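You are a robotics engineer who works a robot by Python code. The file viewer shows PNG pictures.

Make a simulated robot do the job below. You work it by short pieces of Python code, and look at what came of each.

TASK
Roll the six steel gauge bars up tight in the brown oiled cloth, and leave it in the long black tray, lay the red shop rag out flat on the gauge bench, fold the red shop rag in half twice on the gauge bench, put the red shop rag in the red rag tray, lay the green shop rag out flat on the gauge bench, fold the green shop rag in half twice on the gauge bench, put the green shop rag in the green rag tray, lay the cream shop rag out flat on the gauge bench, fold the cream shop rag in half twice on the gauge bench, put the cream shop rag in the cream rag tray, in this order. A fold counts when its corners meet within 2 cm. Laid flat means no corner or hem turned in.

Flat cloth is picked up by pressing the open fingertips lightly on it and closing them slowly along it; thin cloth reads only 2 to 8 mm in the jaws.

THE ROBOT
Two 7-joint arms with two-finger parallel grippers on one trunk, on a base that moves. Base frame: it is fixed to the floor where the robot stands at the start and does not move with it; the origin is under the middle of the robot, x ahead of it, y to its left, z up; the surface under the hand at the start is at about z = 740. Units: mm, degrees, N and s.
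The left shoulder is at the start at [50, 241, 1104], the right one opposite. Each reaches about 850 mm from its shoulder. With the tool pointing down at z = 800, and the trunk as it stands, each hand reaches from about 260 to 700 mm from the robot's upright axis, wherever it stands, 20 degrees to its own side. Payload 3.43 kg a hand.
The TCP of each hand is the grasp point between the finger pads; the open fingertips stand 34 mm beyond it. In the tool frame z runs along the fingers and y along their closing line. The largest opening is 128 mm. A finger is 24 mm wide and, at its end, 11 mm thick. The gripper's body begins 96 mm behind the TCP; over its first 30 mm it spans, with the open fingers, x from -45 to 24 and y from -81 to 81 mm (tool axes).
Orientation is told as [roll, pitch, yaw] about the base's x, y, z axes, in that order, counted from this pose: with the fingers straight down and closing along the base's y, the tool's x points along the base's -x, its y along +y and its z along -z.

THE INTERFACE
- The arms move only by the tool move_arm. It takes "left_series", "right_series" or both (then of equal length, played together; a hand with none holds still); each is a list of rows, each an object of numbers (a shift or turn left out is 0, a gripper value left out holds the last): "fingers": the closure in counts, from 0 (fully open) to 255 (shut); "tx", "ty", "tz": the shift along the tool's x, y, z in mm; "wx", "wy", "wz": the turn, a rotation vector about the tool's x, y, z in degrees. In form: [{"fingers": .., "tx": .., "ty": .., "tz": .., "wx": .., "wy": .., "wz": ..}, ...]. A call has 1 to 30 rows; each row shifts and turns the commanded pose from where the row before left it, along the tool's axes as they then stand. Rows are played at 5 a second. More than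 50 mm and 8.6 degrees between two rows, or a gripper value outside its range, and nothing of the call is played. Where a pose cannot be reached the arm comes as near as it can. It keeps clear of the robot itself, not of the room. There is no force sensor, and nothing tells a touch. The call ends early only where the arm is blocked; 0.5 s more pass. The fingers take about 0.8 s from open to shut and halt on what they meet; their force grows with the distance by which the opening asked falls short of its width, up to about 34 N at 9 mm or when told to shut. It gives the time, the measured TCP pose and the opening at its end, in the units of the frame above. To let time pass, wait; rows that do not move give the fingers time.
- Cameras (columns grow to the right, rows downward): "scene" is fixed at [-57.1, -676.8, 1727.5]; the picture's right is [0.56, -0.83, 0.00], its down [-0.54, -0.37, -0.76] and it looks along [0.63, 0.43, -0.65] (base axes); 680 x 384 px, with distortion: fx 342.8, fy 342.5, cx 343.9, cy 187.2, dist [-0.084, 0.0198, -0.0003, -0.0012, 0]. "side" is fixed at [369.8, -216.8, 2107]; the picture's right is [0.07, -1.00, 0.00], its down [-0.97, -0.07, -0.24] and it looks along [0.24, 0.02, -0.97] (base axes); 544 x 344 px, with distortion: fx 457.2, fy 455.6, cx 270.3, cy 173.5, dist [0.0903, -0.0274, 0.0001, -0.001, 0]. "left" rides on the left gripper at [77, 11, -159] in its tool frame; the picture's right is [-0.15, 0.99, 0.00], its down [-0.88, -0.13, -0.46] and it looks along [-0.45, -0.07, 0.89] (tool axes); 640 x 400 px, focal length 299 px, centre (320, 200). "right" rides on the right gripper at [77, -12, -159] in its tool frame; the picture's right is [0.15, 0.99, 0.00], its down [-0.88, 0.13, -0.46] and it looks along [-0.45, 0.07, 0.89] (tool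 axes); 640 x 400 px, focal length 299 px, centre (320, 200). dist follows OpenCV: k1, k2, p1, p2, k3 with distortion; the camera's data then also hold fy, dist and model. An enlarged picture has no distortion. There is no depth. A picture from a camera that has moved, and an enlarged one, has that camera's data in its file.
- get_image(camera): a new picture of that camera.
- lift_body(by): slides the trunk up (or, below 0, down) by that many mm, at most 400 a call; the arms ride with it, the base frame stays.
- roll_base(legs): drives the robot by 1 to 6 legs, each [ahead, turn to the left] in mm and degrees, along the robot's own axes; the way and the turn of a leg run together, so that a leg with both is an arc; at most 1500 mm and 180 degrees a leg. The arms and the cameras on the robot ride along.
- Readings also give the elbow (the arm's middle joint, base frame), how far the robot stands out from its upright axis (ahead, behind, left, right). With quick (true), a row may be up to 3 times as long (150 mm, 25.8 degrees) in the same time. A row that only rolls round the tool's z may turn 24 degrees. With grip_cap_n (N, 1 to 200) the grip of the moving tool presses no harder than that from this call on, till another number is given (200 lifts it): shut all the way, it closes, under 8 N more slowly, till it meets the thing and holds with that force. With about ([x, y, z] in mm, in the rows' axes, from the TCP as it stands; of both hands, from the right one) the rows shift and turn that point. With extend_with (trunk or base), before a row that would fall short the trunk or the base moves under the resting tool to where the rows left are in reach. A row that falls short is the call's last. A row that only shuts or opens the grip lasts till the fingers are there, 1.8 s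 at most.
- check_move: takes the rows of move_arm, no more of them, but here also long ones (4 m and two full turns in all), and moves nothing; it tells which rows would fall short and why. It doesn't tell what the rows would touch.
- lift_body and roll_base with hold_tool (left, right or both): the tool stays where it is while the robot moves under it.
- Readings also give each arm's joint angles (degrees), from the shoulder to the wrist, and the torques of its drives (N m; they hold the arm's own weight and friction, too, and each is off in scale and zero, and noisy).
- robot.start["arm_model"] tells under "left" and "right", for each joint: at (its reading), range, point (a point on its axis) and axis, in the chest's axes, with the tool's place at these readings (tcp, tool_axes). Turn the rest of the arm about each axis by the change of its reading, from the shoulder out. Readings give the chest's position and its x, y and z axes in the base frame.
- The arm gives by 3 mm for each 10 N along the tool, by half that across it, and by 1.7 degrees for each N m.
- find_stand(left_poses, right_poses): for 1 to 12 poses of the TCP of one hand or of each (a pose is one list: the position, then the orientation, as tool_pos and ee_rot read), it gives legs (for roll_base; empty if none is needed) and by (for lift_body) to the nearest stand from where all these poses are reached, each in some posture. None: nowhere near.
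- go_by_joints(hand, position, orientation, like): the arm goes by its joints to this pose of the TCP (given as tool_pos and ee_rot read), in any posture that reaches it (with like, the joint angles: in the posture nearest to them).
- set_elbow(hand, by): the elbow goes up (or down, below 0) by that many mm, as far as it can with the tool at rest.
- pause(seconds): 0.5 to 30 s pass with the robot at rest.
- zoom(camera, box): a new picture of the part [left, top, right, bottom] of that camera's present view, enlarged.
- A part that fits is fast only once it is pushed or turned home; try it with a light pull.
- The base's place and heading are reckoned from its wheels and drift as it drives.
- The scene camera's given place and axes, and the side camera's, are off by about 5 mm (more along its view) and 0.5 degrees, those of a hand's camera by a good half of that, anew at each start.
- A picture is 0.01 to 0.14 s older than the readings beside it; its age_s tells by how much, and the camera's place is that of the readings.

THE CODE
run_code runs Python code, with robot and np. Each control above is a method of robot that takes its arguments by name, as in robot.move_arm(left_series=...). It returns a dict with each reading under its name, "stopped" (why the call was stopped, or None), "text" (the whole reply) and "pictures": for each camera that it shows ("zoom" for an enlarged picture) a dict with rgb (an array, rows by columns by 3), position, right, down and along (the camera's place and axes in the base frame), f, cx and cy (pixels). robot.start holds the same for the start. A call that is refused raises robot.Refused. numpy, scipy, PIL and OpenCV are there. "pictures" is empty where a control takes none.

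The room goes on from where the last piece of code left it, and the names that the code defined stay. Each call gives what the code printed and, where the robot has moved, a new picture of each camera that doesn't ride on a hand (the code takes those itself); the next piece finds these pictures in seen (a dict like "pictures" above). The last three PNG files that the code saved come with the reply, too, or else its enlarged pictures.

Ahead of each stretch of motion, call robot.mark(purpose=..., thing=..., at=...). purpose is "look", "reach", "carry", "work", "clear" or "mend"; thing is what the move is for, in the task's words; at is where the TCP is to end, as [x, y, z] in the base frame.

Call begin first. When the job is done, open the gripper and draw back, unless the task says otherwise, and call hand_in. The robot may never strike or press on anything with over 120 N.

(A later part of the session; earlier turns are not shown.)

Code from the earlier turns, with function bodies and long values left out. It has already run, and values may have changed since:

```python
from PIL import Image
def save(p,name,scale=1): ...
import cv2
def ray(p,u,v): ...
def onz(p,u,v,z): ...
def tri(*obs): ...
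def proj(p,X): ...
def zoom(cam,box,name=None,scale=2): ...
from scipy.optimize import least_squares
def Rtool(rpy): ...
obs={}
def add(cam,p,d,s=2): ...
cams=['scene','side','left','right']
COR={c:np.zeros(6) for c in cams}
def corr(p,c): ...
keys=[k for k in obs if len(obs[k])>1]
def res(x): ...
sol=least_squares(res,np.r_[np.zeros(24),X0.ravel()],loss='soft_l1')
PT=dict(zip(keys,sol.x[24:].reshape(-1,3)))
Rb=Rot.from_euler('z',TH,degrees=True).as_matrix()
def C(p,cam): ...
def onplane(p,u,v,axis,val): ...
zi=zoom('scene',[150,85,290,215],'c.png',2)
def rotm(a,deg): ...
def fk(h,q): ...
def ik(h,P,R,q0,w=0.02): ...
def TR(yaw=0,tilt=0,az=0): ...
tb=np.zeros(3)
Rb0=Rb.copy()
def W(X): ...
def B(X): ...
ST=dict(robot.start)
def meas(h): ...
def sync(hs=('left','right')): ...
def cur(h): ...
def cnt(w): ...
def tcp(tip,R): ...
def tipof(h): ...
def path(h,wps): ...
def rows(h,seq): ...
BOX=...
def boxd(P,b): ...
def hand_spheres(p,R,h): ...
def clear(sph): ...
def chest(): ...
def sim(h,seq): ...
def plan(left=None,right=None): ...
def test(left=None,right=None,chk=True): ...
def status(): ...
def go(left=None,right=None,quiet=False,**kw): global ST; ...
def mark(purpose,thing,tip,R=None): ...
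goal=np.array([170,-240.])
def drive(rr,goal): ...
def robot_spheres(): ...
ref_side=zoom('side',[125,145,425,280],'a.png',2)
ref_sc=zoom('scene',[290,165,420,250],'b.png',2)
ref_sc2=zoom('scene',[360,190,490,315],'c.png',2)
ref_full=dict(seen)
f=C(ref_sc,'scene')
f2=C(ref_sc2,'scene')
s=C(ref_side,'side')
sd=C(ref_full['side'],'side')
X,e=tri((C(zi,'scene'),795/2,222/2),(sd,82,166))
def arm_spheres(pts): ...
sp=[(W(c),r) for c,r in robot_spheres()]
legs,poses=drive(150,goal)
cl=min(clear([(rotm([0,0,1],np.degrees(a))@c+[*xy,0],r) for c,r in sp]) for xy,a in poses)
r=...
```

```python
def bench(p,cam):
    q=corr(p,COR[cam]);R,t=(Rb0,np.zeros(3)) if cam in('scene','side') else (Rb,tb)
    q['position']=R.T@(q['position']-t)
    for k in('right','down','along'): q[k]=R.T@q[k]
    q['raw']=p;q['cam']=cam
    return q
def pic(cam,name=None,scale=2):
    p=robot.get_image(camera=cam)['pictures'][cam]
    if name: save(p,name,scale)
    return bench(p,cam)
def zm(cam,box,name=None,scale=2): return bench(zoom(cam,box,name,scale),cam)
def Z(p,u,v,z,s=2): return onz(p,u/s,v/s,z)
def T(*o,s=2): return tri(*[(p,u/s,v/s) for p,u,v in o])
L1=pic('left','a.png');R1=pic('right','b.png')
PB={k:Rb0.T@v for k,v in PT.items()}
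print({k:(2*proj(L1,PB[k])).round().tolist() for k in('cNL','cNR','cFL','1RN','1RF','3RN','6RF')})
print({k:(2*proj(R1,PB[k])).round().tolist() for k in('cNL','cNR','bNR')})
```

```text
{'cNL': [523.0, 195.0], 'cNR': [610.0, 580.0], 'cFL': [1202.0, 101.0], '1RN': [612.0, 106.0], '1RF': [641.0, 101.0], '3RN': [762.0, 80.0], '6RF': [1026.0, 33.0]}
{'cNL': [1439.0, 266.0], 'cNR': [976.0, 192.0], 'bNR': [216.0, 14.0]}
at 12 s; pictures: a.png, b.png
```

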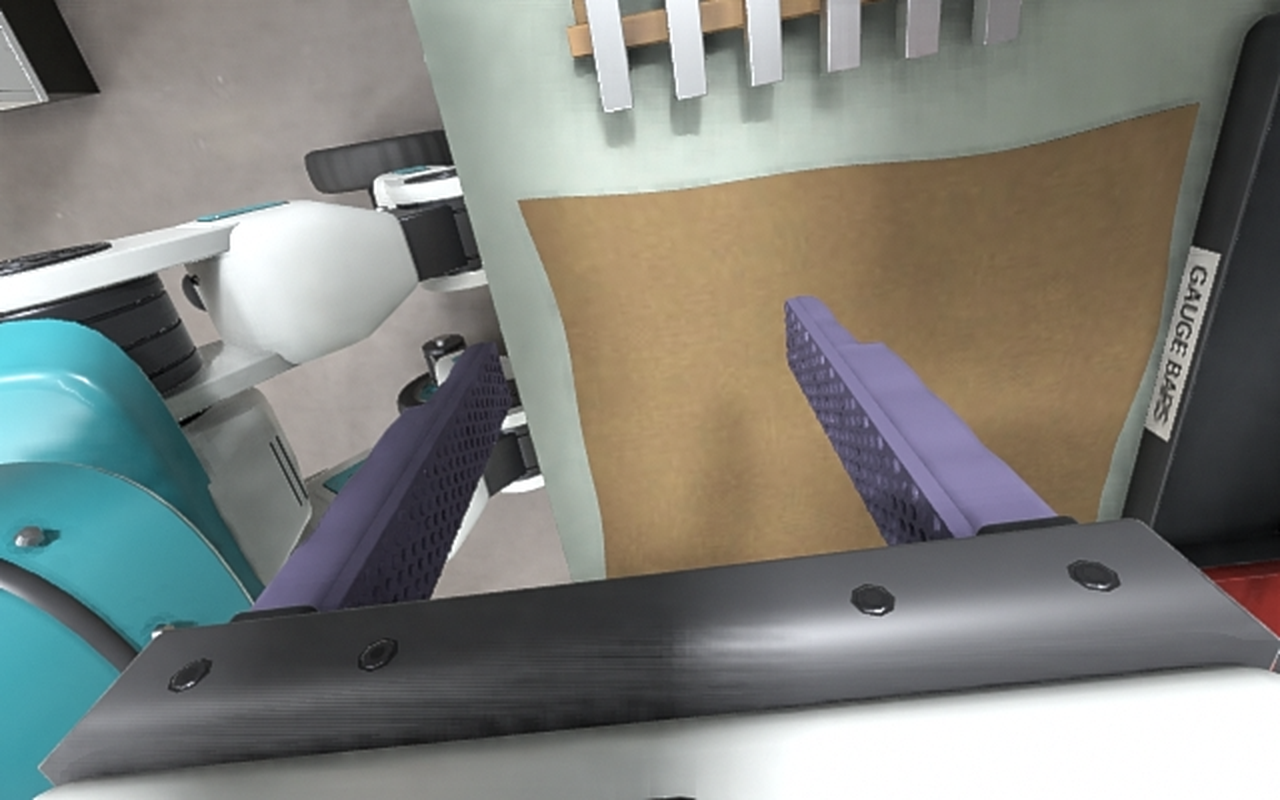

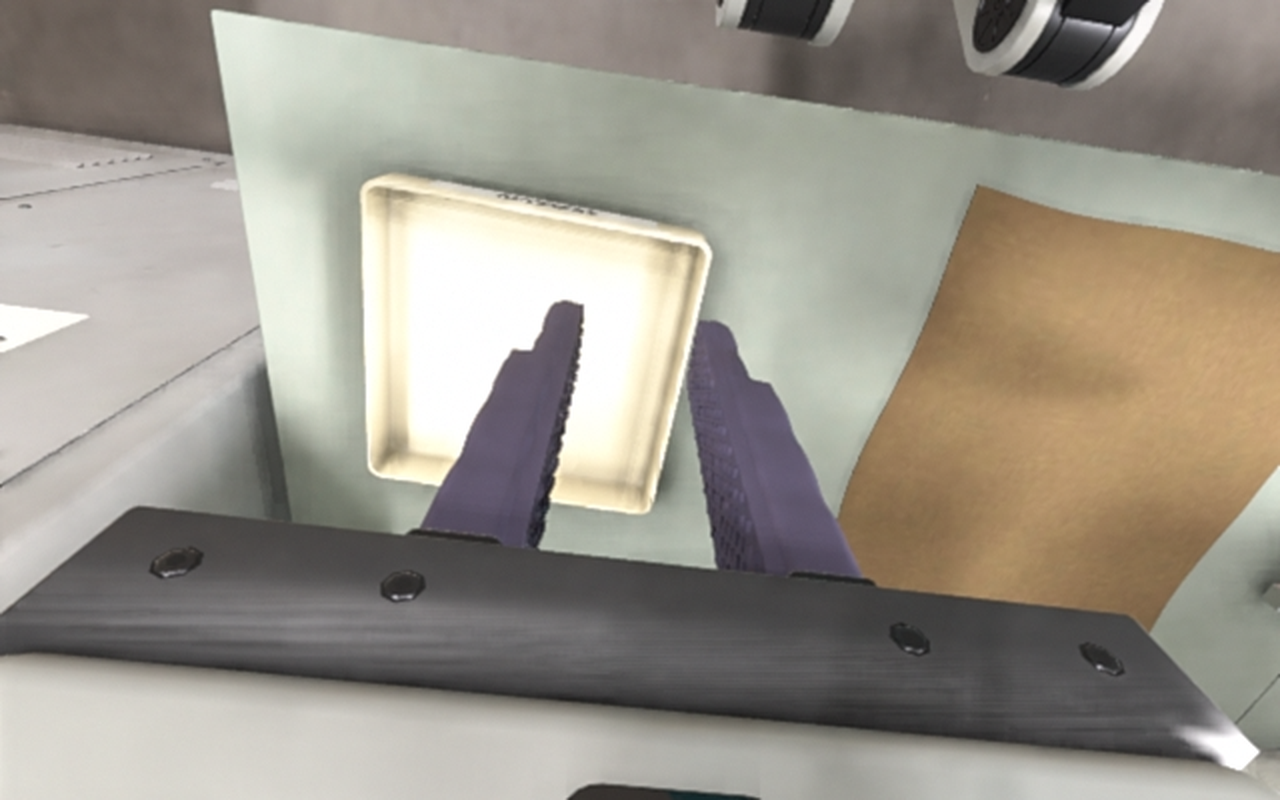

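```python
obs2={}
def add2(cam,p,d,s=2):
    for k,(u,v) in d.items(): obs2.setdefault(k,[]).append((cam,p['raw'],u/s,v/s))
add2('left',L1,{'cNL':(518,200),'cFL':(1200,102),'1RN':(605,113),'1RF':(633,108),'2RN':(678,100),'2RF':(706,95),'3RN':(753,87),'3RF':(782,82),'4RN':(829,73),'4RF':(859,68),'5RN':(907,59),'5RF':(938,53),'6RN':(986,45),'6RF':(1017,40)})
add2('right',R1,{'cNR':(977,184),'bNR':(211,9)})
add('scene',ref_sc,{'cFL':(362,282)})
add('side',ref_side,{'cNL':(283,506),'cNR':(608,496),'bNR':(1065,508)})
def odo(p,o):
    q=dict(p);R=rotm([0,0,1],o[2]);c=np.array([195,-222,0.])
    q['position']=R@(p['position']-c)+c+[o[0],o[1],o[3]]
    for k in('right','down','along'): q[k]=R@p[k]
    return q
def res2(x):
    Cc={c:x[6*i:6*i+6] for i,c in enumerate(cams)};o=x[24:28];X=x[28:].reshape(-1,3);r=list(o/[10,10,2,1])
    for c in cams: r+=list(Cc[c]/([5,5,10,.5,.5,.5] if c in('scene','side') else [3,3,4,.3,.3,.3]))
    for k,P in zip(keys,X):
        for c,p,u,v in obs[k]: r+=list(proj(corr(p,Cc[c]),P)-[u,v])
        for c,p,u,v in obs2.get(k,[]): r+=list(proj(odo(corr(p,Cc[c]),o),P)-[u,v])
        if k in('cNL','cNR','cFL'): r.append((P[2]-741)/2)
        if k in('bNL','bNR'): r.append((P[2]-740)/2)
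    return np.array(r)
sol2=least_squares(res2,np.r_[sol.x[:24],np.zeros(4),sol.x[24:]],loss='soft_l1')
for i,c in enumerate(cams): COR[c]=sol2.x[6*i:6*i+6]; print(c,np.round(COR[c],2).tolist())
o=sol2.x[24:28];print('odo',np.round(o,2).tolist(),'rms',np.sqrt(np.mean(sol2.fun**2)))
PT=dict(zip(keys,sol2.x[28:].reshape(-1,3)));PB={k:Rb0.T@v for k,v in PT.items()}
Ro=rotm([0,0,1],o[2]);c=np.array([195,-222,0.])
Rb=Ro.T@Rb0; tb=c-Ro.T@(c+[o[0],o[1],o[3]])
for k in('1RN','1LN','1B','3RF','3LF','4RN','6RF','6LF','cNL','cNR','cFL','bNL','bNR','sFL','redN'): print(k,PB[k])
status()
```

```text
scene [0.54, -1.86, 1.57, -0.13, -0.34, -0.14]
side [-3.2, 0.78, -13.83, 0.21, -0.21, -0.15]
left [-1.95, -1.63, 1.03, 0.02, -0.14, 0.09]
right [-0.3, 0.23, 1.33, -0.1, -0.03, 0.14]
odo [3.18, 2.55, -0.18, -0.03] rms 0.501898020444837
1RN [493.3 -20.7 764.7]
1LN [492.4 128.8 763.9]
1B [492.6 -21.2 753.5]
3RF [572.5 -20.2 764.4]
3LF [571.9 129.3 763.7]
4RN [592.5 -20.4 764.5]
6RF [671.5 -20.  764.9]
6LF [671.2 129.5 764.5]
cNL [440.6 -54.2 741.4]
cNR [ 438.7 -317.8  742.3]
cFL [774.7 -61.1 741.3]
bNL [413.1 147.2 739.5]
bNR [ 414.1 -688.6  738.8]
sFL [ 636.4   58.6 1117.4]
redN [ 678.6  -62.5 1124.7]
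left tip [500.  -93.4 870.2] err [0. 0. 0.] 0.0deg w 96.2 elbow [ 462.  182. 1026.] q [  70.   40.  -60.  130.   88. -112.   -4.]
right tip [ 497.1 -482.2  869.5] err [0. 0. 0.] 0.0deg w 36.4 elbow [ 371. -753. 1091.] q [  85.   63.  -76.  132.  -85.   99. -111.]
at 12 s; pictures: none, as the robot has not moved
```

```python
RB=TR(-90)
wl=[((528,40,815),RB,7,89),((532.6,54.5,782),RB,4)]
test(left=wl)
mark('reach','six steel gauge bars',(532.6,54.5,755))
go(left=wl)
L2=pic('left')
def draw(p,pts,name,scale=2,lines=()):
    im=cv2.resize(p['rgb'],None,fx=scale,fy=scale,interpolation=cv2.INTER_CUBIC).copy()
    for X in pts:
        u,v=proj(p,X)*scale;cv2.circle(im,(int(round(u)),int(round(v))),3,(255,0,0),-1)
    for a,b in lines: cv2.line(im,tuple(np.round(proj(p,a)*scale).astype(int).tolist()),tuple(np.round(proj(p,b)*scale).astype(int).tolist()),(0,255,0),1)
    Image.fromarray(im).save(name)
def fingerpts(h,w,dz=0):
    p,R=cur(h);return [p+R@[x,s*(w/2+t),34]+[0,0,dz] for x in(-12,12) for s in(-1,1) for t in(0,11)]
draw(L2,[PB[k] for k in PB if k[0] in '123456']+fingerpts('left',89),'a.png',lines=[(a,a+[0,0,-18]) for a in fingerpts('left',89)])
```

```text
sim left ik err 0.0 clearance (67, 'shelf', 29, 6) q end [ 55.  68. -60. 124.  78. -94. -37.] j4 124.0 130.0 |j6| 112.0 |j7| 37.0
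  left 11 rows, max step 26.6 mm 0.1 deg
  hand-hand gap (272, 0)
   every row is in reach
t 14.3
left tip [531.7  55.1 781.2] err [-0.7  0.5 -0.8] 0.4deg w 89.1 elbow [ 341.  282. 1058.] q [ 66.  70. -73. 124.  80. -90. -36.]
right tip [ 497.5 -482.   869.4] err [ 0.4  0.2 -0.1] 0.0deg w 36.4 elbow [ 373. -751. 1092.] q [  85.   63.  -76.  132.  -85.   99. -111.]
at 14 s; pictures: scene, side, a.png
```

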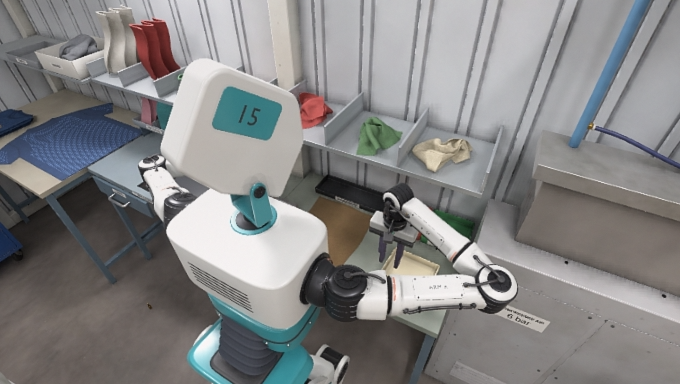

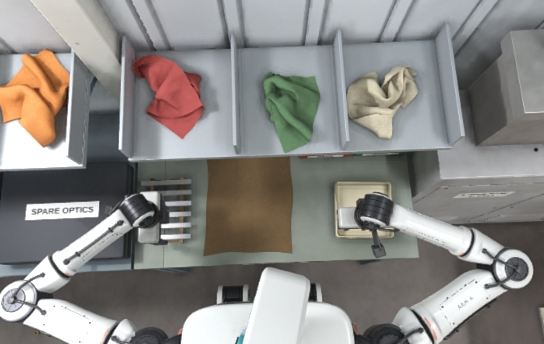

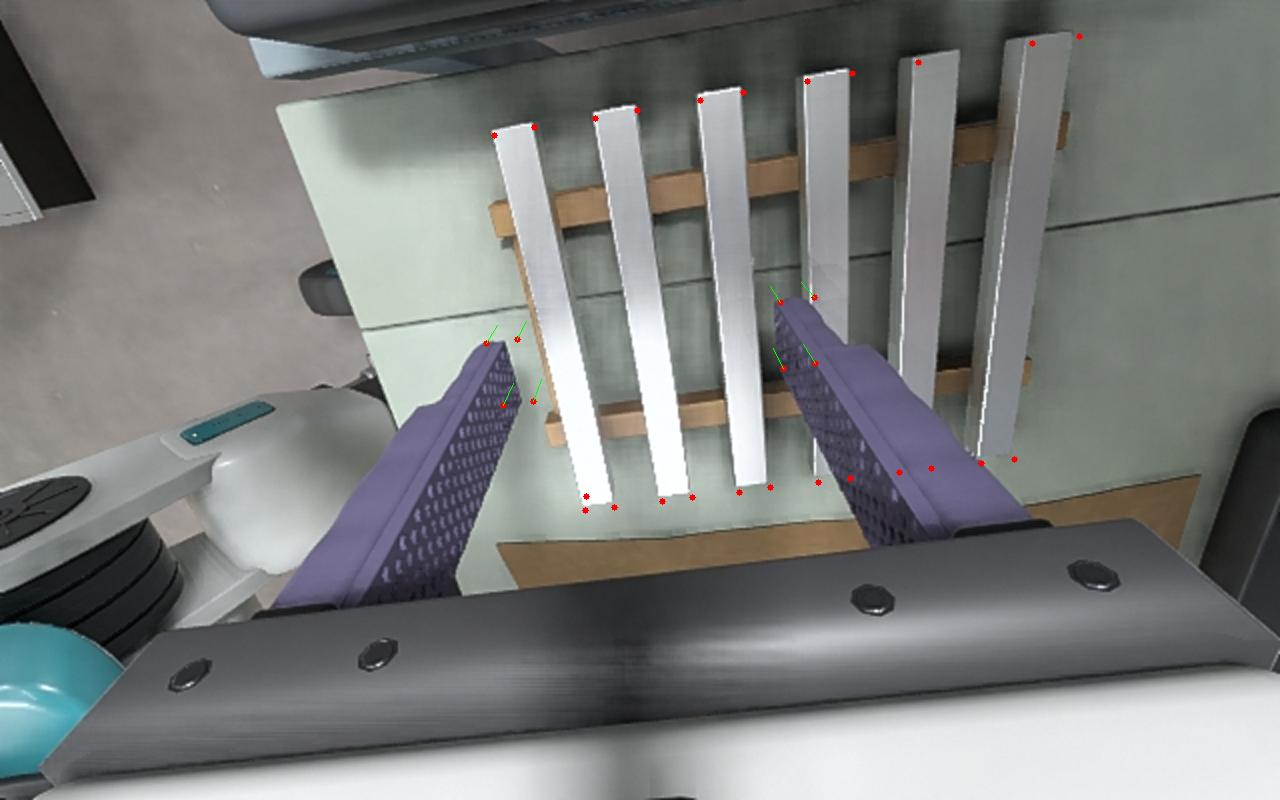

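```python
mark('reach','six steel gauge bars',(534,55.5,755))
go(left=[((534,55.5,772),RB,1),((534,55.5,755.5),RB,3),(None,None,1),(None,None,6,[77,65,53,43,0])])
L3=pic('left','a.png')
```

```text
t 22.2
left tip [533.8  54.9 755.2] err [-0.1 -0.6 -0.3] 0.1deg w 41.2 elbow [ 337.  282. 1049.] q [ 63.  69. -74. 123.  77. -87. -37.]
right tip [ 497.5 -482.1  869.4] err [ 0.4  0.1 -0.1] 0.0deg w 36.4 elbow [ 373. -751. 1092.] q [  85.   63.  -76.  132.  -85.   99. -111.]
at 22 s; pictures: scene, side, a.png
```

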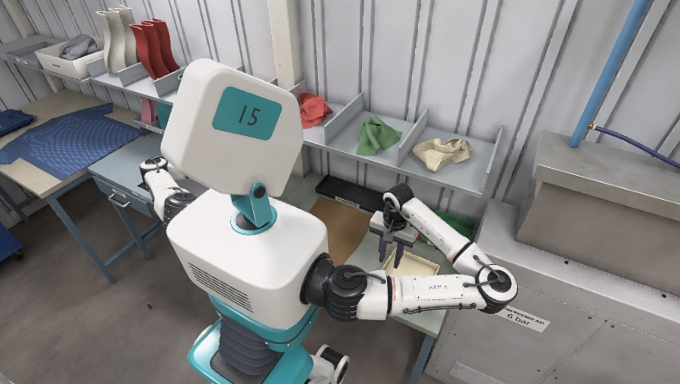

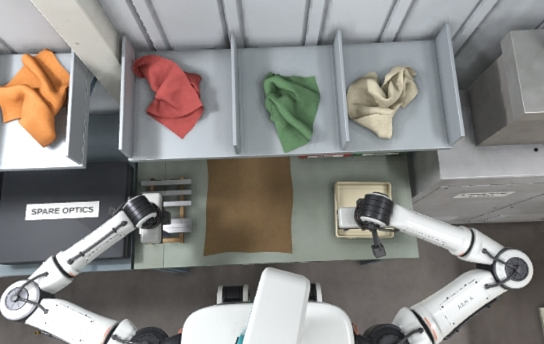

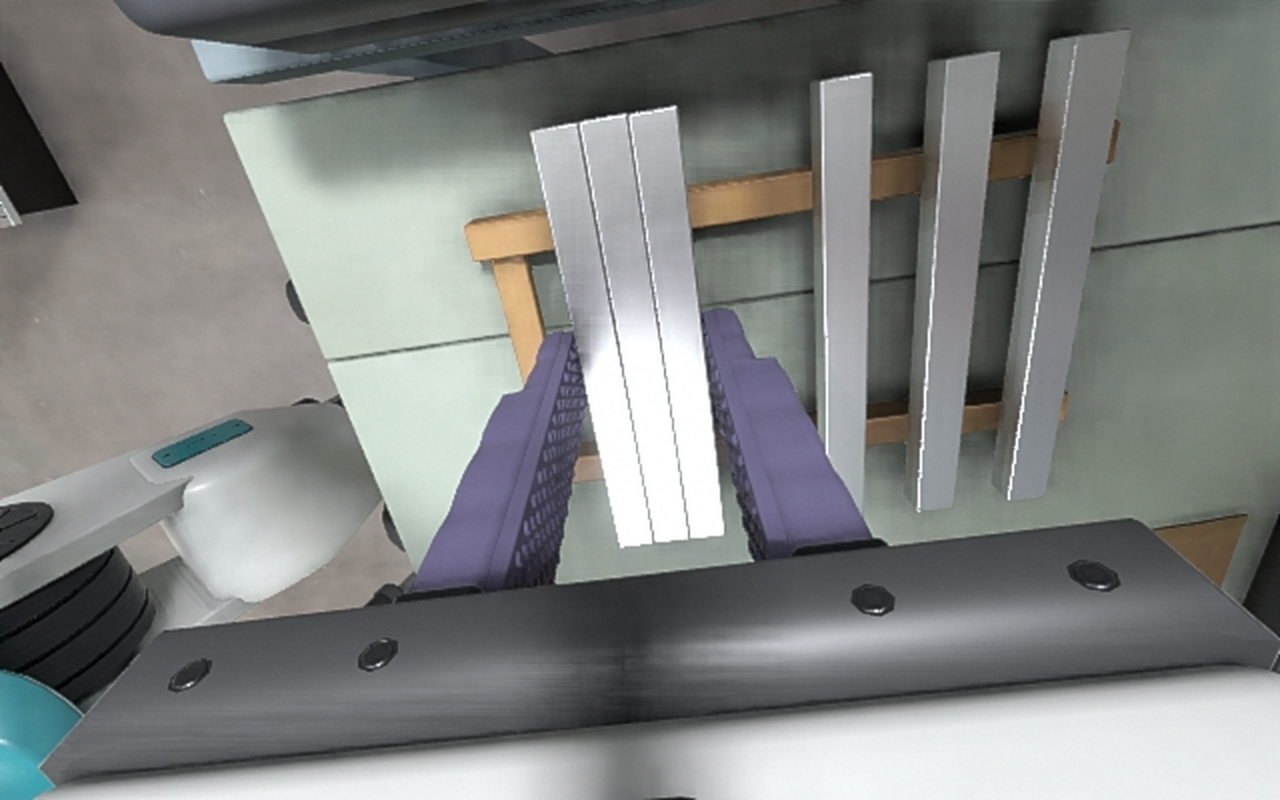

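```python
XB,YB=655.,-192.
wl=[((534,55,772),RB,3),((575,-70,780),RB,5),((645,-182,764),RB,5),((XB,YB,753),RB,3),((XB,YB,745),RB,3)]
test(left=wl)
mark('carry','six steel gauge bars',(XB,YB,745))
go(left=wl)
L4=pic('left','a.png')
```

```text
sim left ik err 0.0 clearance (23, 'shelf', 8, 10) q end [ 72.  17. -79.  83.  72. -93. -25.] j4 83.0 124.0 |j6| 97.0 |j7| 37.0
  left 19 rows, max step 34.6 mm 0.0 deg
  hand-hand gap (206, 15)
   every row is in reach
t 28.9
left tip [ 655.8 -191.3  745.3] err [0.8 0.6 0.3] 0.1deg w 41.2 elbow [ 508.   67. 1001.] q [ 70.  17. -78.  83.  70. -94. -26.]
right tip [ 497.6 -482.   869.4] err [ 0.5  0.1 -0.1] 0.0deg w 36.4 elbow [ 373. -751. 1092.] q [  85.   63.  -76.  132.  -85.   99. -111.]
at 29 s; pictures: scene, side, a.png
```

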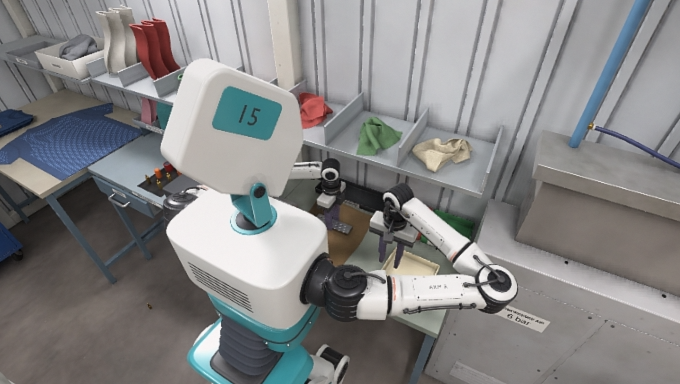

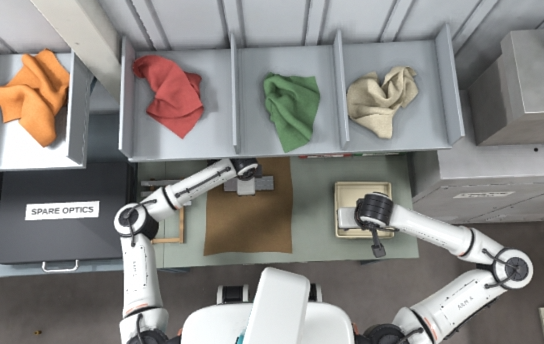

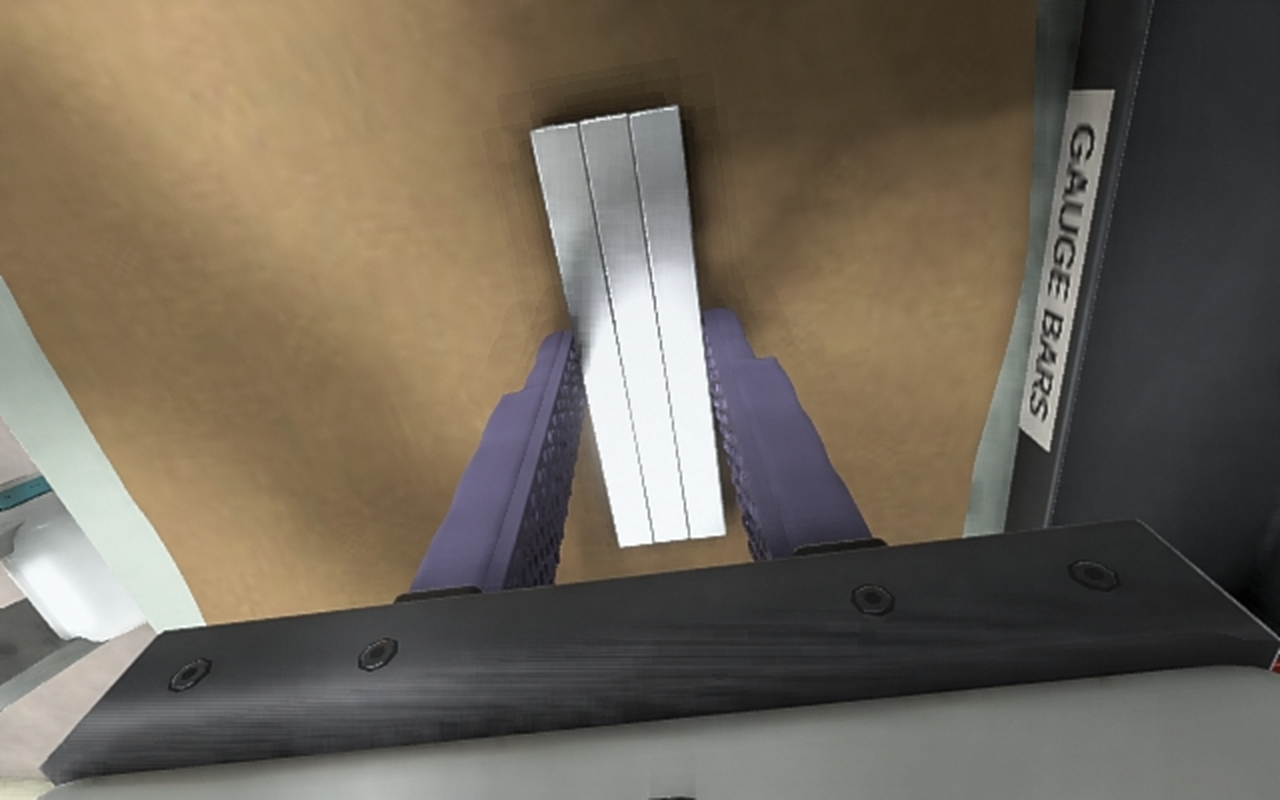

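```python
mark('clear','six steel gauge bars',(XB,YB,768))
go(left=[(None,None,1,52),((XB,YB,768),RB,3)],quiet=True)
wl=[((640,-80,779),RB,4,89),((633.3,45,779),RB,5),((633.3,55.5,772),RB,2),((633.3,55.5,755.5),RB,3),(None,None,1)]
test(left=wl)
mark('reach','six steel gauge bars',(633.3,55.5,755.5))
go(left=wl)
L5=pic('left','a.png')
```

```text
sim left ik err 0.0 clearance (14, 'shelf', 29, 3) q end [ 66.  56. -71. 100.  77. -91. -47.] j4 88.0 101.0 |j6| 97.0 |j7| 47.0
  left 15 rows, max step 32.9 mm 0.0 deg
  hand-hand gap (224, 0)
   every row is in reach
t 33.9
left tip [633.6  56.3 754.6] err [ 0.4  0.8 -0.9] 0.1deg w 88.9 elbow [ 401.  245. 1030.] q [ 67.  56. -73. 100.  77. -90. -47.]
right tip [ 497.5 -482.   869.3] err [ 0.4  0.2 -0.2] 0.0deg w 36.4 elbow [ 373. -751. 1092.] q [  85.   63.  -76.  132.  -85.   99. -111.]
at 34 s; pictures: scene, side, a.png
```

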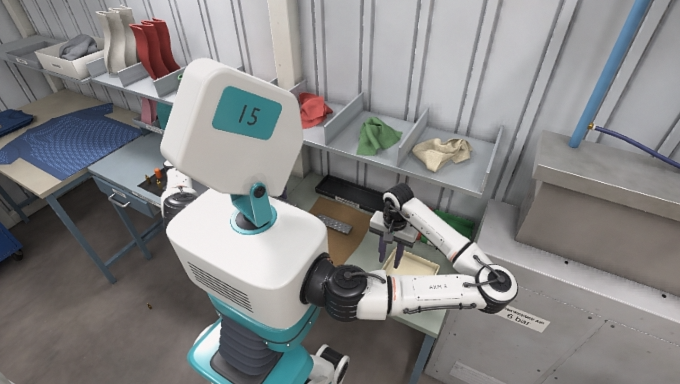

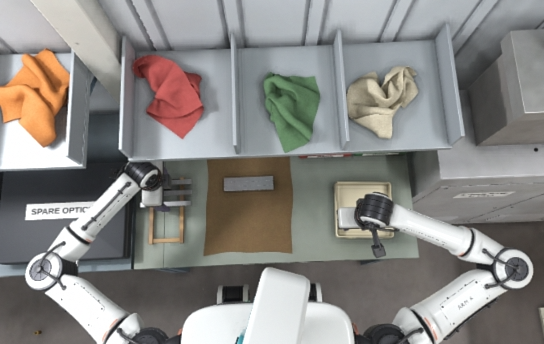

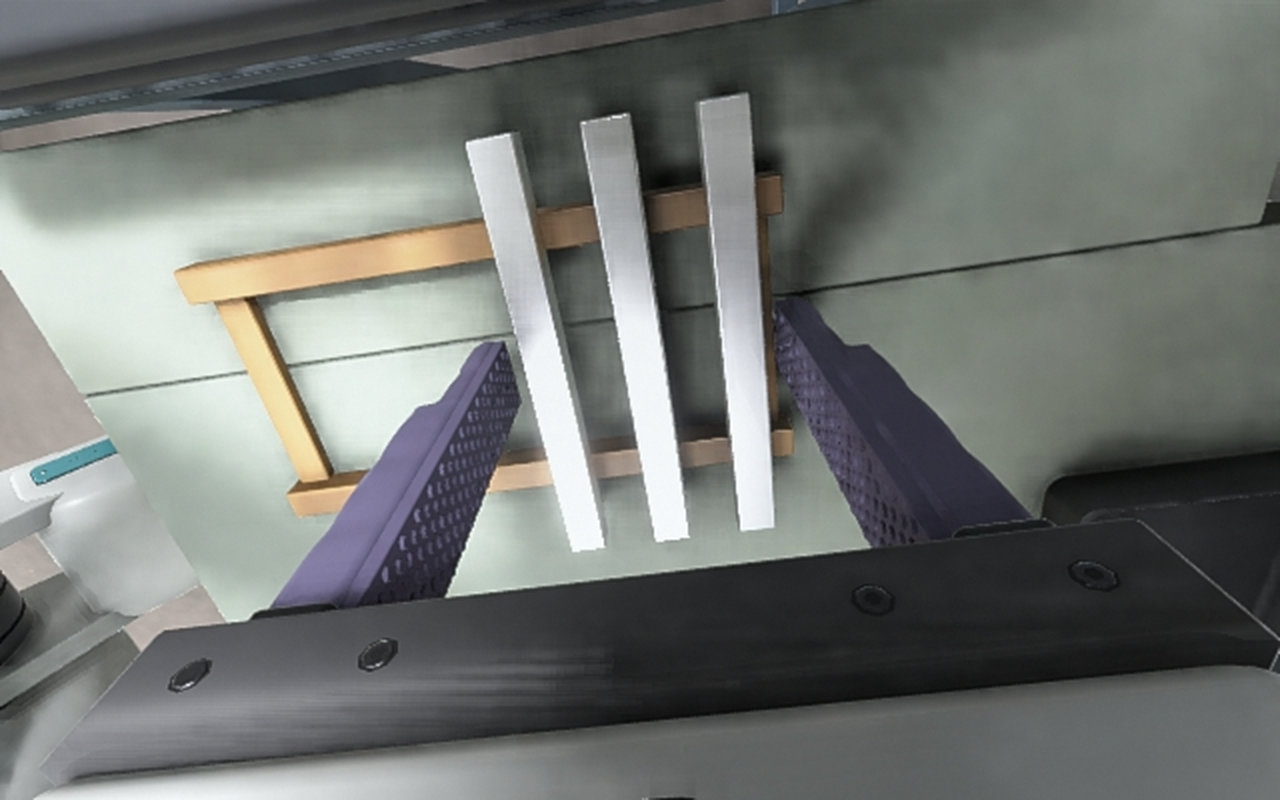

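```python
go(left=[(None,None,3,[64,45,0])])
wl=[((633.3,52,770),RB,3),((640,-70,774),RB,4),((653,-185,772),RB,5),((XB,YB,764),RB,2),((XB,YB,757),RB,3)]
test(left=wl,chk=False)
if 38<ST['left_grip_width']<44:
    mark('carry','six steel gauge bars',(XB,YB,757))
    go(left=wl)
L6=pic('left','a.png')
z=zm('scene',[305,205,375,250],'b.png')
```

```text
t 40.1
left tip [633.6  56.3 754.7] err [ 0.4  0.8 -0.8] 0.1deg w 40.8 elbow [ 401.  245. 1030.] q [ 67.  56. -73. 100.  77. -90. -47.]
right tip [ 497.5 -482.1  869.4] err [ 0.4  0.1 -0.1] 0.0deg w 36.4 elbow [ 373. -751. 1092.] q [  85.   63.  -76.  132.  -85.   99. -111.]
 sim left ik err 0.0 clearance (19, 'shelf', 29, 5) q end [ 72.  17. -78.  84.  72. -95. -25.] j4 84.0 101.0 |j6| 96.0 |j7| 47.0
  left 17 rows, max step 39.7 mm 0.0 deg
  hand-hand gap (207, 13)
t 44.1
left tip [ 655.2 -192.8  756. ] err [ 0.2 -0.8 -1. ] 0.1deg w 40.8 elbow [ 511.   65. 1007.] q [ 71.  17. -77.  84.  71. -95. -26.]
right tip [ 498.4 -483.6  868.8] err [ 1.3 -1.5 -0.7] 0.1deg w 36.4 elbow [ 373. -752. 1094.] q [  85.   63.  -76.  132.  -85.   99. -111.]
at 45 s; pictures: scene, side, a.png, b.png
```

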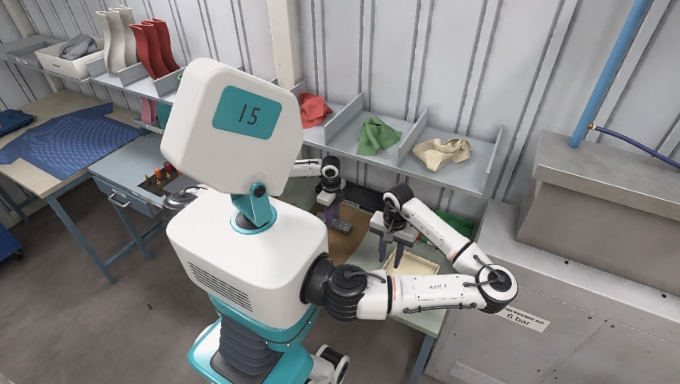

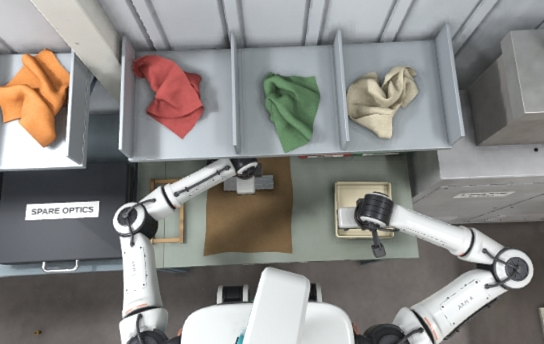

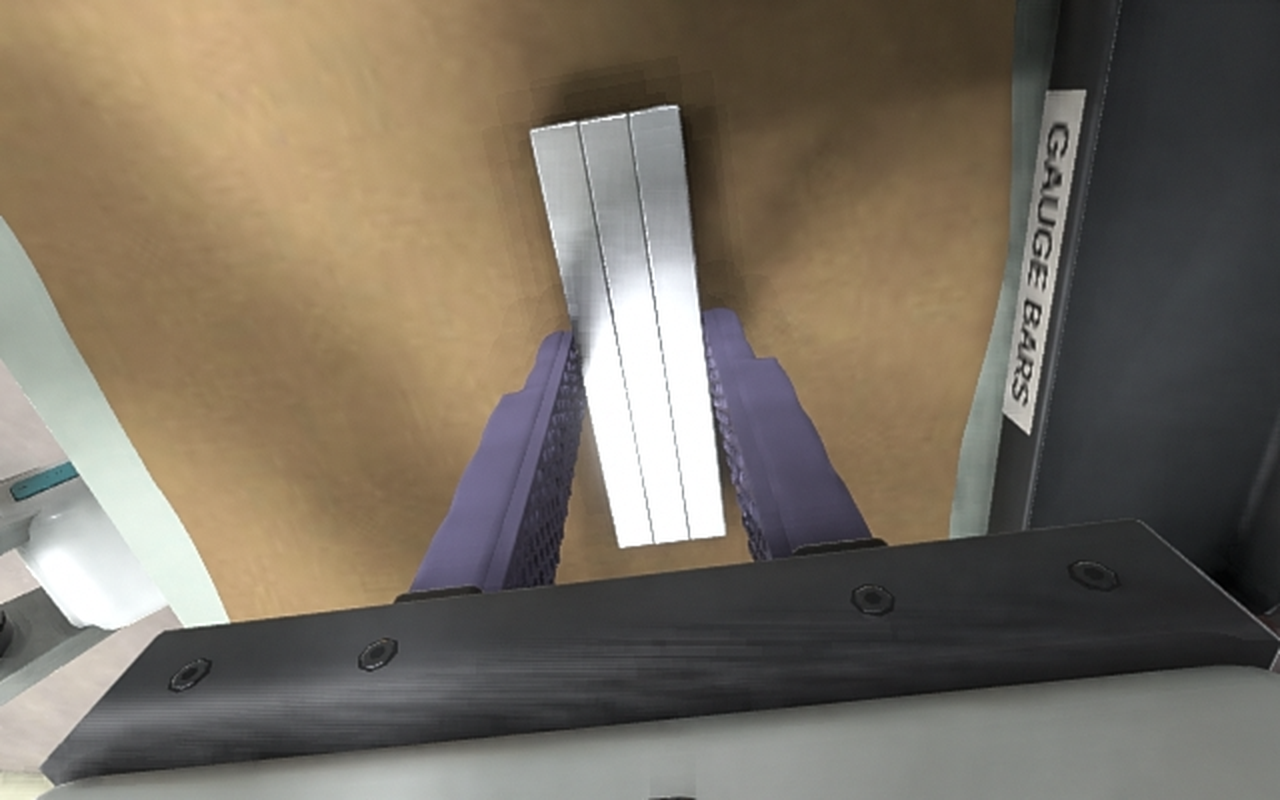

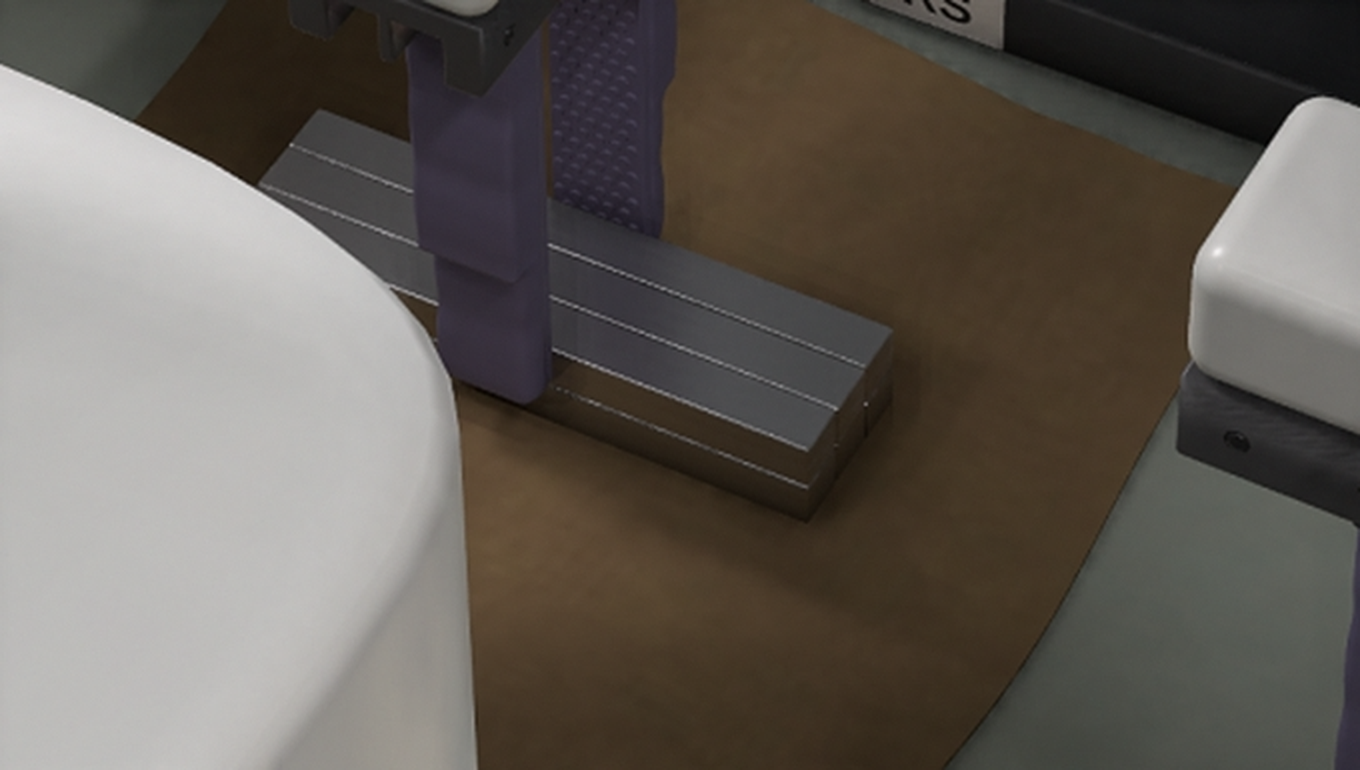

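```python
RL=TR(-90);RR=TR(90)
YL,YR=-84.,-300.
mark('clear','six steel gauge bars',(XB,YB,774))
go(left=[(None,None,1,52),((XB,YB,774),RB,3)],quiet=True)
wl=[((700,-135,772),RL,8,32),((756,YL,755),RL,8)]
wr=[((570,-400,790),TR(50),7,32),((690,-325,770),TR(80),5),((756,YR,755),RR,4)]
test(left=wl,right=wr)
```

```text
sim left ik err 0.0 clearance (19, 'shelf', 29, 0) q end [ 74.  20. -75.  61.  73. -91. -51.] j4 61.0 84.0 |j6| 97.0 |j7| 51.0
 sim right ik err 106.3 clearance (16, 'shelf', 8, 9) q end [ 114.    0. -146.   91.  -90.   31. -172.] j4 91.0 131.0 |j6| 98.0 |j7| 172.0
  left 16 rows, max step 11.9 mm 0.0 deg
  right 16 rows, max step 32.3 mm 7.2 deg
  hand-hand gap (114, 15)
   right hand would fall short: row 9, 10, 11, 12, 13, 14, 15, 16 (row 9: joint 7 at its end (1 is at the shoulder); short by 4.0 mm and 1.0 degrees; another posture of the arm reaches the last pose; with extend_with the robot looks for a place from which the rows are in reach)
at 47 s; pictures: scene, side
```

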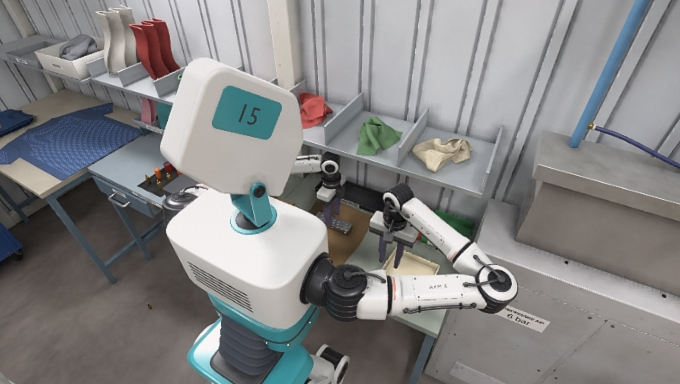

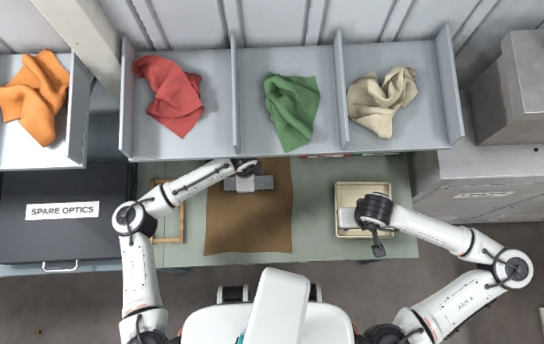

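```python
RR=TR(-90)
wr=[((570,-400,790),TR(-50),7,32),((690,-325,768),TR(-80),5),((756,YR,755),RR,4)]
test(left=wl,right=wr)
```

```text
sim left ik err 0.0 clearance (19, 'shelf', 29, 0) q end [ 74.  20. -75.  61.  73. -91. -51.] j4 61.0 84.0 |j6| 97.0 |j7| 51.0
 sim right ik err 0.0 clearance (18, 'shelf', 8, 8) q end [  79.    5.  -83.   48. -103.   87.  -47.] j4 48.0 131.0 |j6| 98.0 |j7| 103.0
  left 16 rows, max step 11.9 mm 0.0 deg
  right 16 rows, max step 32.4 mm 7.1 deg
  hand-hand gap (62, 15)
   every row is in reach
at 47 s; pictures: scene, side
```

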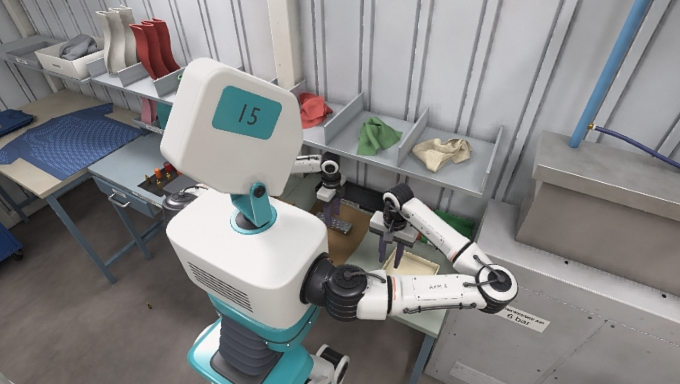

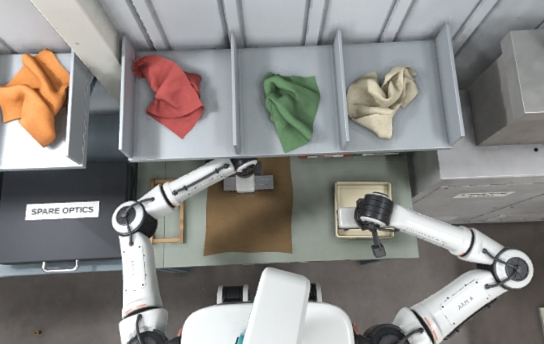

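```python
mark('reach','brown oiled cloth',(756,YR,755))
r=robot.set_elbow(hand='right',by=-45);ST.update(r)
test(left=wl,right=wr,chk=False)
go(left=wl,right=wr)
L7=pic('left');R7=pic('right')
draw(L7,fingerpts('left',32,-14),'a.png');draw(R7,fingerpts('right',32,-14),'b.png')
print(clear(robot_spheres()))
```

```text
sim left ik err 0.0 clearance (19, 'shelf', 29, 0) q end [ 74.  21. -75.  61.  73. -91. -51.] j4 61.0 84.0 |j6| 97.0 |j7| 51.0
 sim right ik err 0.0 clearance (18, 'shelf', 8, 8) q end [  73.    3.  -69.   48. -115.   93.  -49.] j4 48.0 131.0 |j6| 106.0 |j7| 103.0
  left 16 rows, max step 11.9 mm 0.0 deg
  right 16 rows, max step 32.4 mm 7.1 deg
  hand-hand gap (62, 15)
t 51.2
left tip [756.6 -85.1 755.4] err [ 0.7 -1.1  0.4] 0.1deg w 32.1 elbow [ 509.   87. 1025.] q [ 74.  20. -75.  60.  73. -91. -52.]
right tip [ 756.5 -299.5  755.5] err [0.4 0.4 0.5] 0.3deg w 32.4 elbow [ 520. -483. 1022.] q [  75.    3.  -72.   48. -112.   92.  -49.]
(32, 'shelf', 54)
at 51 s; pictures: scene, side, a.png, b.png
```

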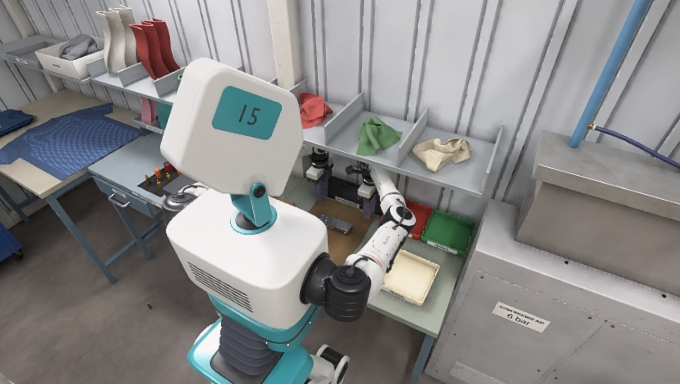

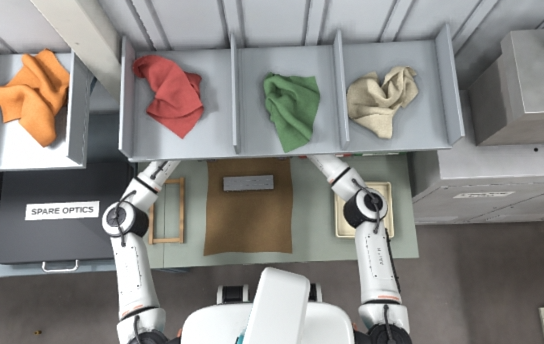

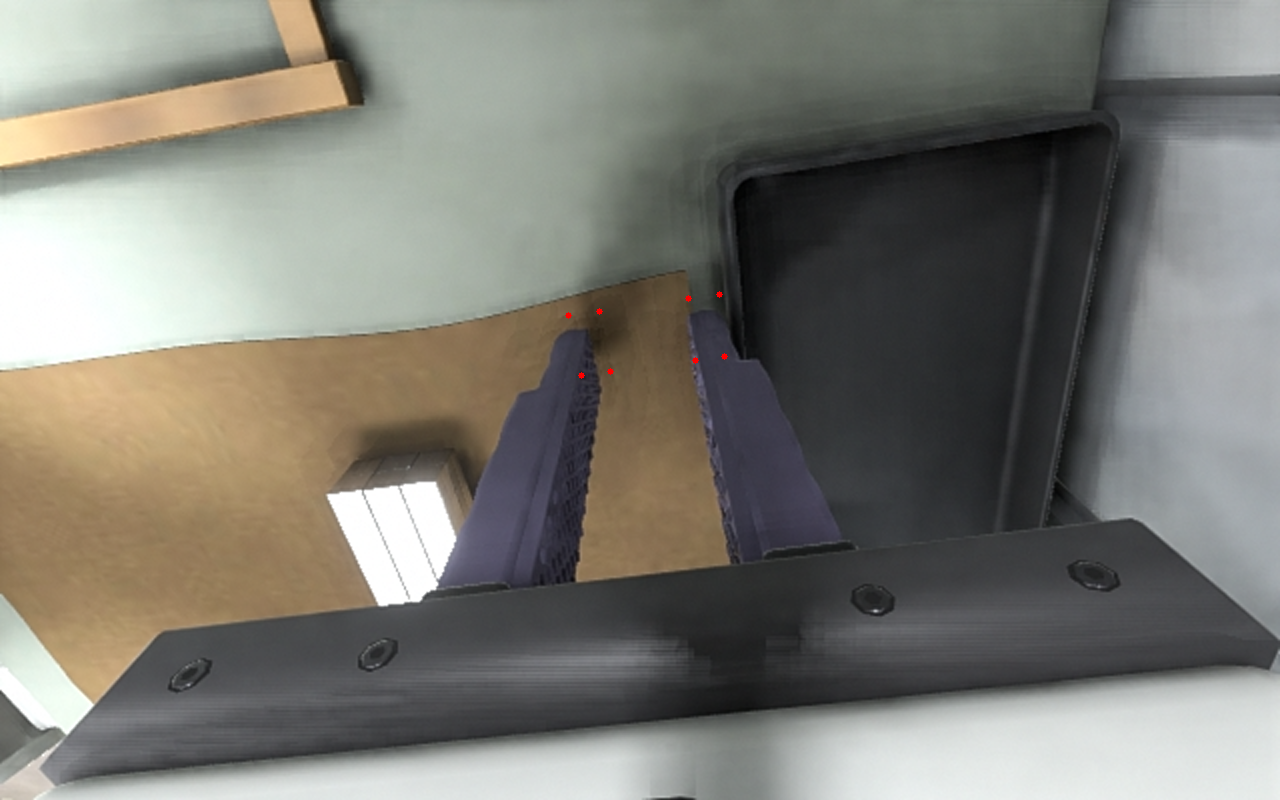

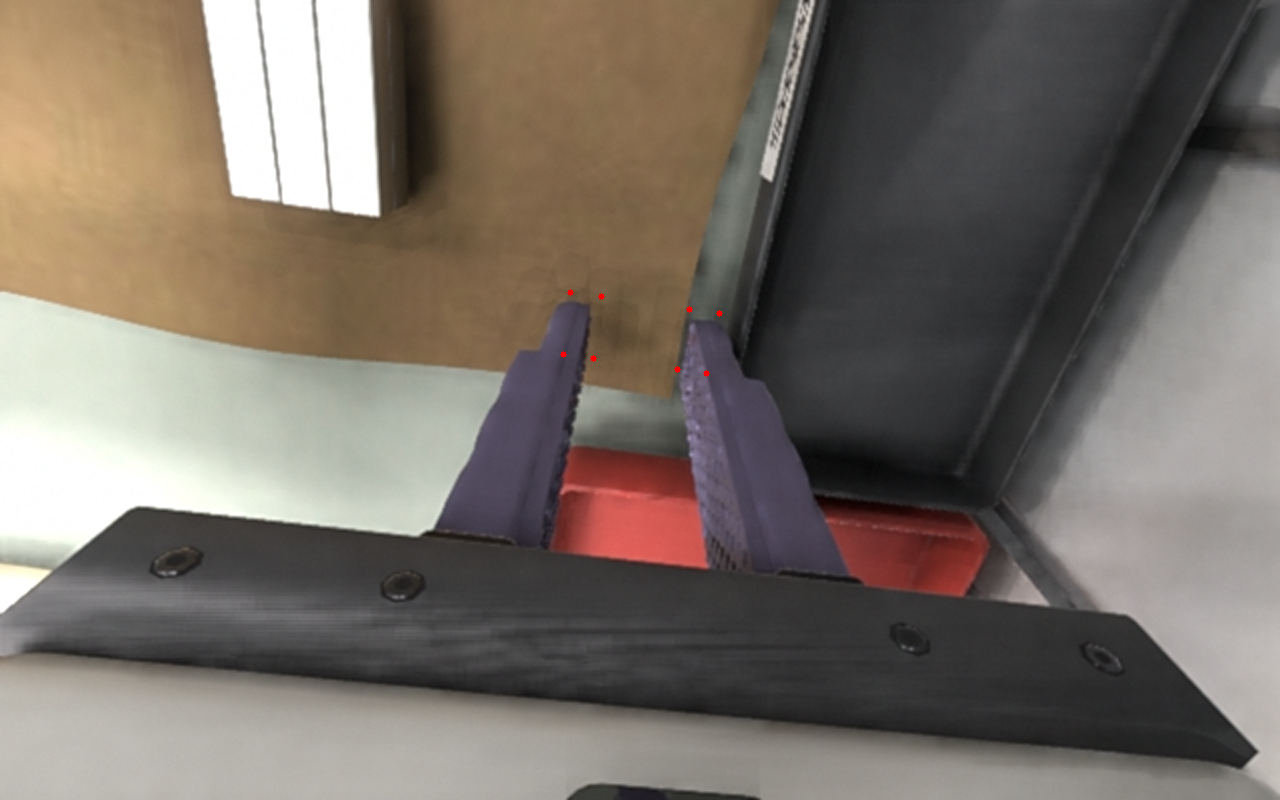

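```python
mark('reach','brown oiled cloth',(749,YL,739.5))
go(left=[((749,YL,746),RL,2),((749,YL,739.5),RL,3)],right=[((747.5,YR,746),RR,2),((747.5,YR,739.5),RR,3)])
print(ST['left_joint torques'],ST['right_joint torques'])
mark('work','brown oiled cloth',(735,YL,739.5))
go(left=[((735,YL,739.5),RL,5,[26,20,14,8,0]),(None,None,2)],right=[((733.5,YR,739.5),RR,5,[26,20,14,8,0]),(None,None,2)])
L8=pic('left','a.png');R8=pic('right','b.png')
```

```text
t 52.4
left tip [749.7 -83.5 741.9] err [0.7 0.5 2.4] 0.1deg w 32.1 elbow [ 506.   90. 1019.] q [ 73.  21. -75.  62.  72. -90. -50.]
right tip [ 749.4 -301.   741.1] err [ 1.8 -1.   1.6] 0.4deg w 32.4 elbow [ 515. -490. 1012.] q [  73.    5.  -73.   51. -113.   91.  -47.]
[12.0, -0.44, 4.45, 1.64, -0.07, 0.17, 0.03] [14.46, 0.75, 4.14, 1.44, 0.03, -0.3, -0.11]
t 54.3
left tip [735.5 -84.  740.7] err [0.3 0.2 1.2] 0.5deg w 1.8 elbow [ 502.  104. 1014.] q [ 72.  24. -75.  68.  72. -90. -47.]
right tip [ 734.8 -299.7  741.9] err [1.  0.3 2.4] 0.4deg w 6.9 elbow [ 513. -504. 1011.] q [  72.    7.  -73.   57. -113.   92.  -44.]
at 54 s; pictures: scene, side, a.png, b.png
```

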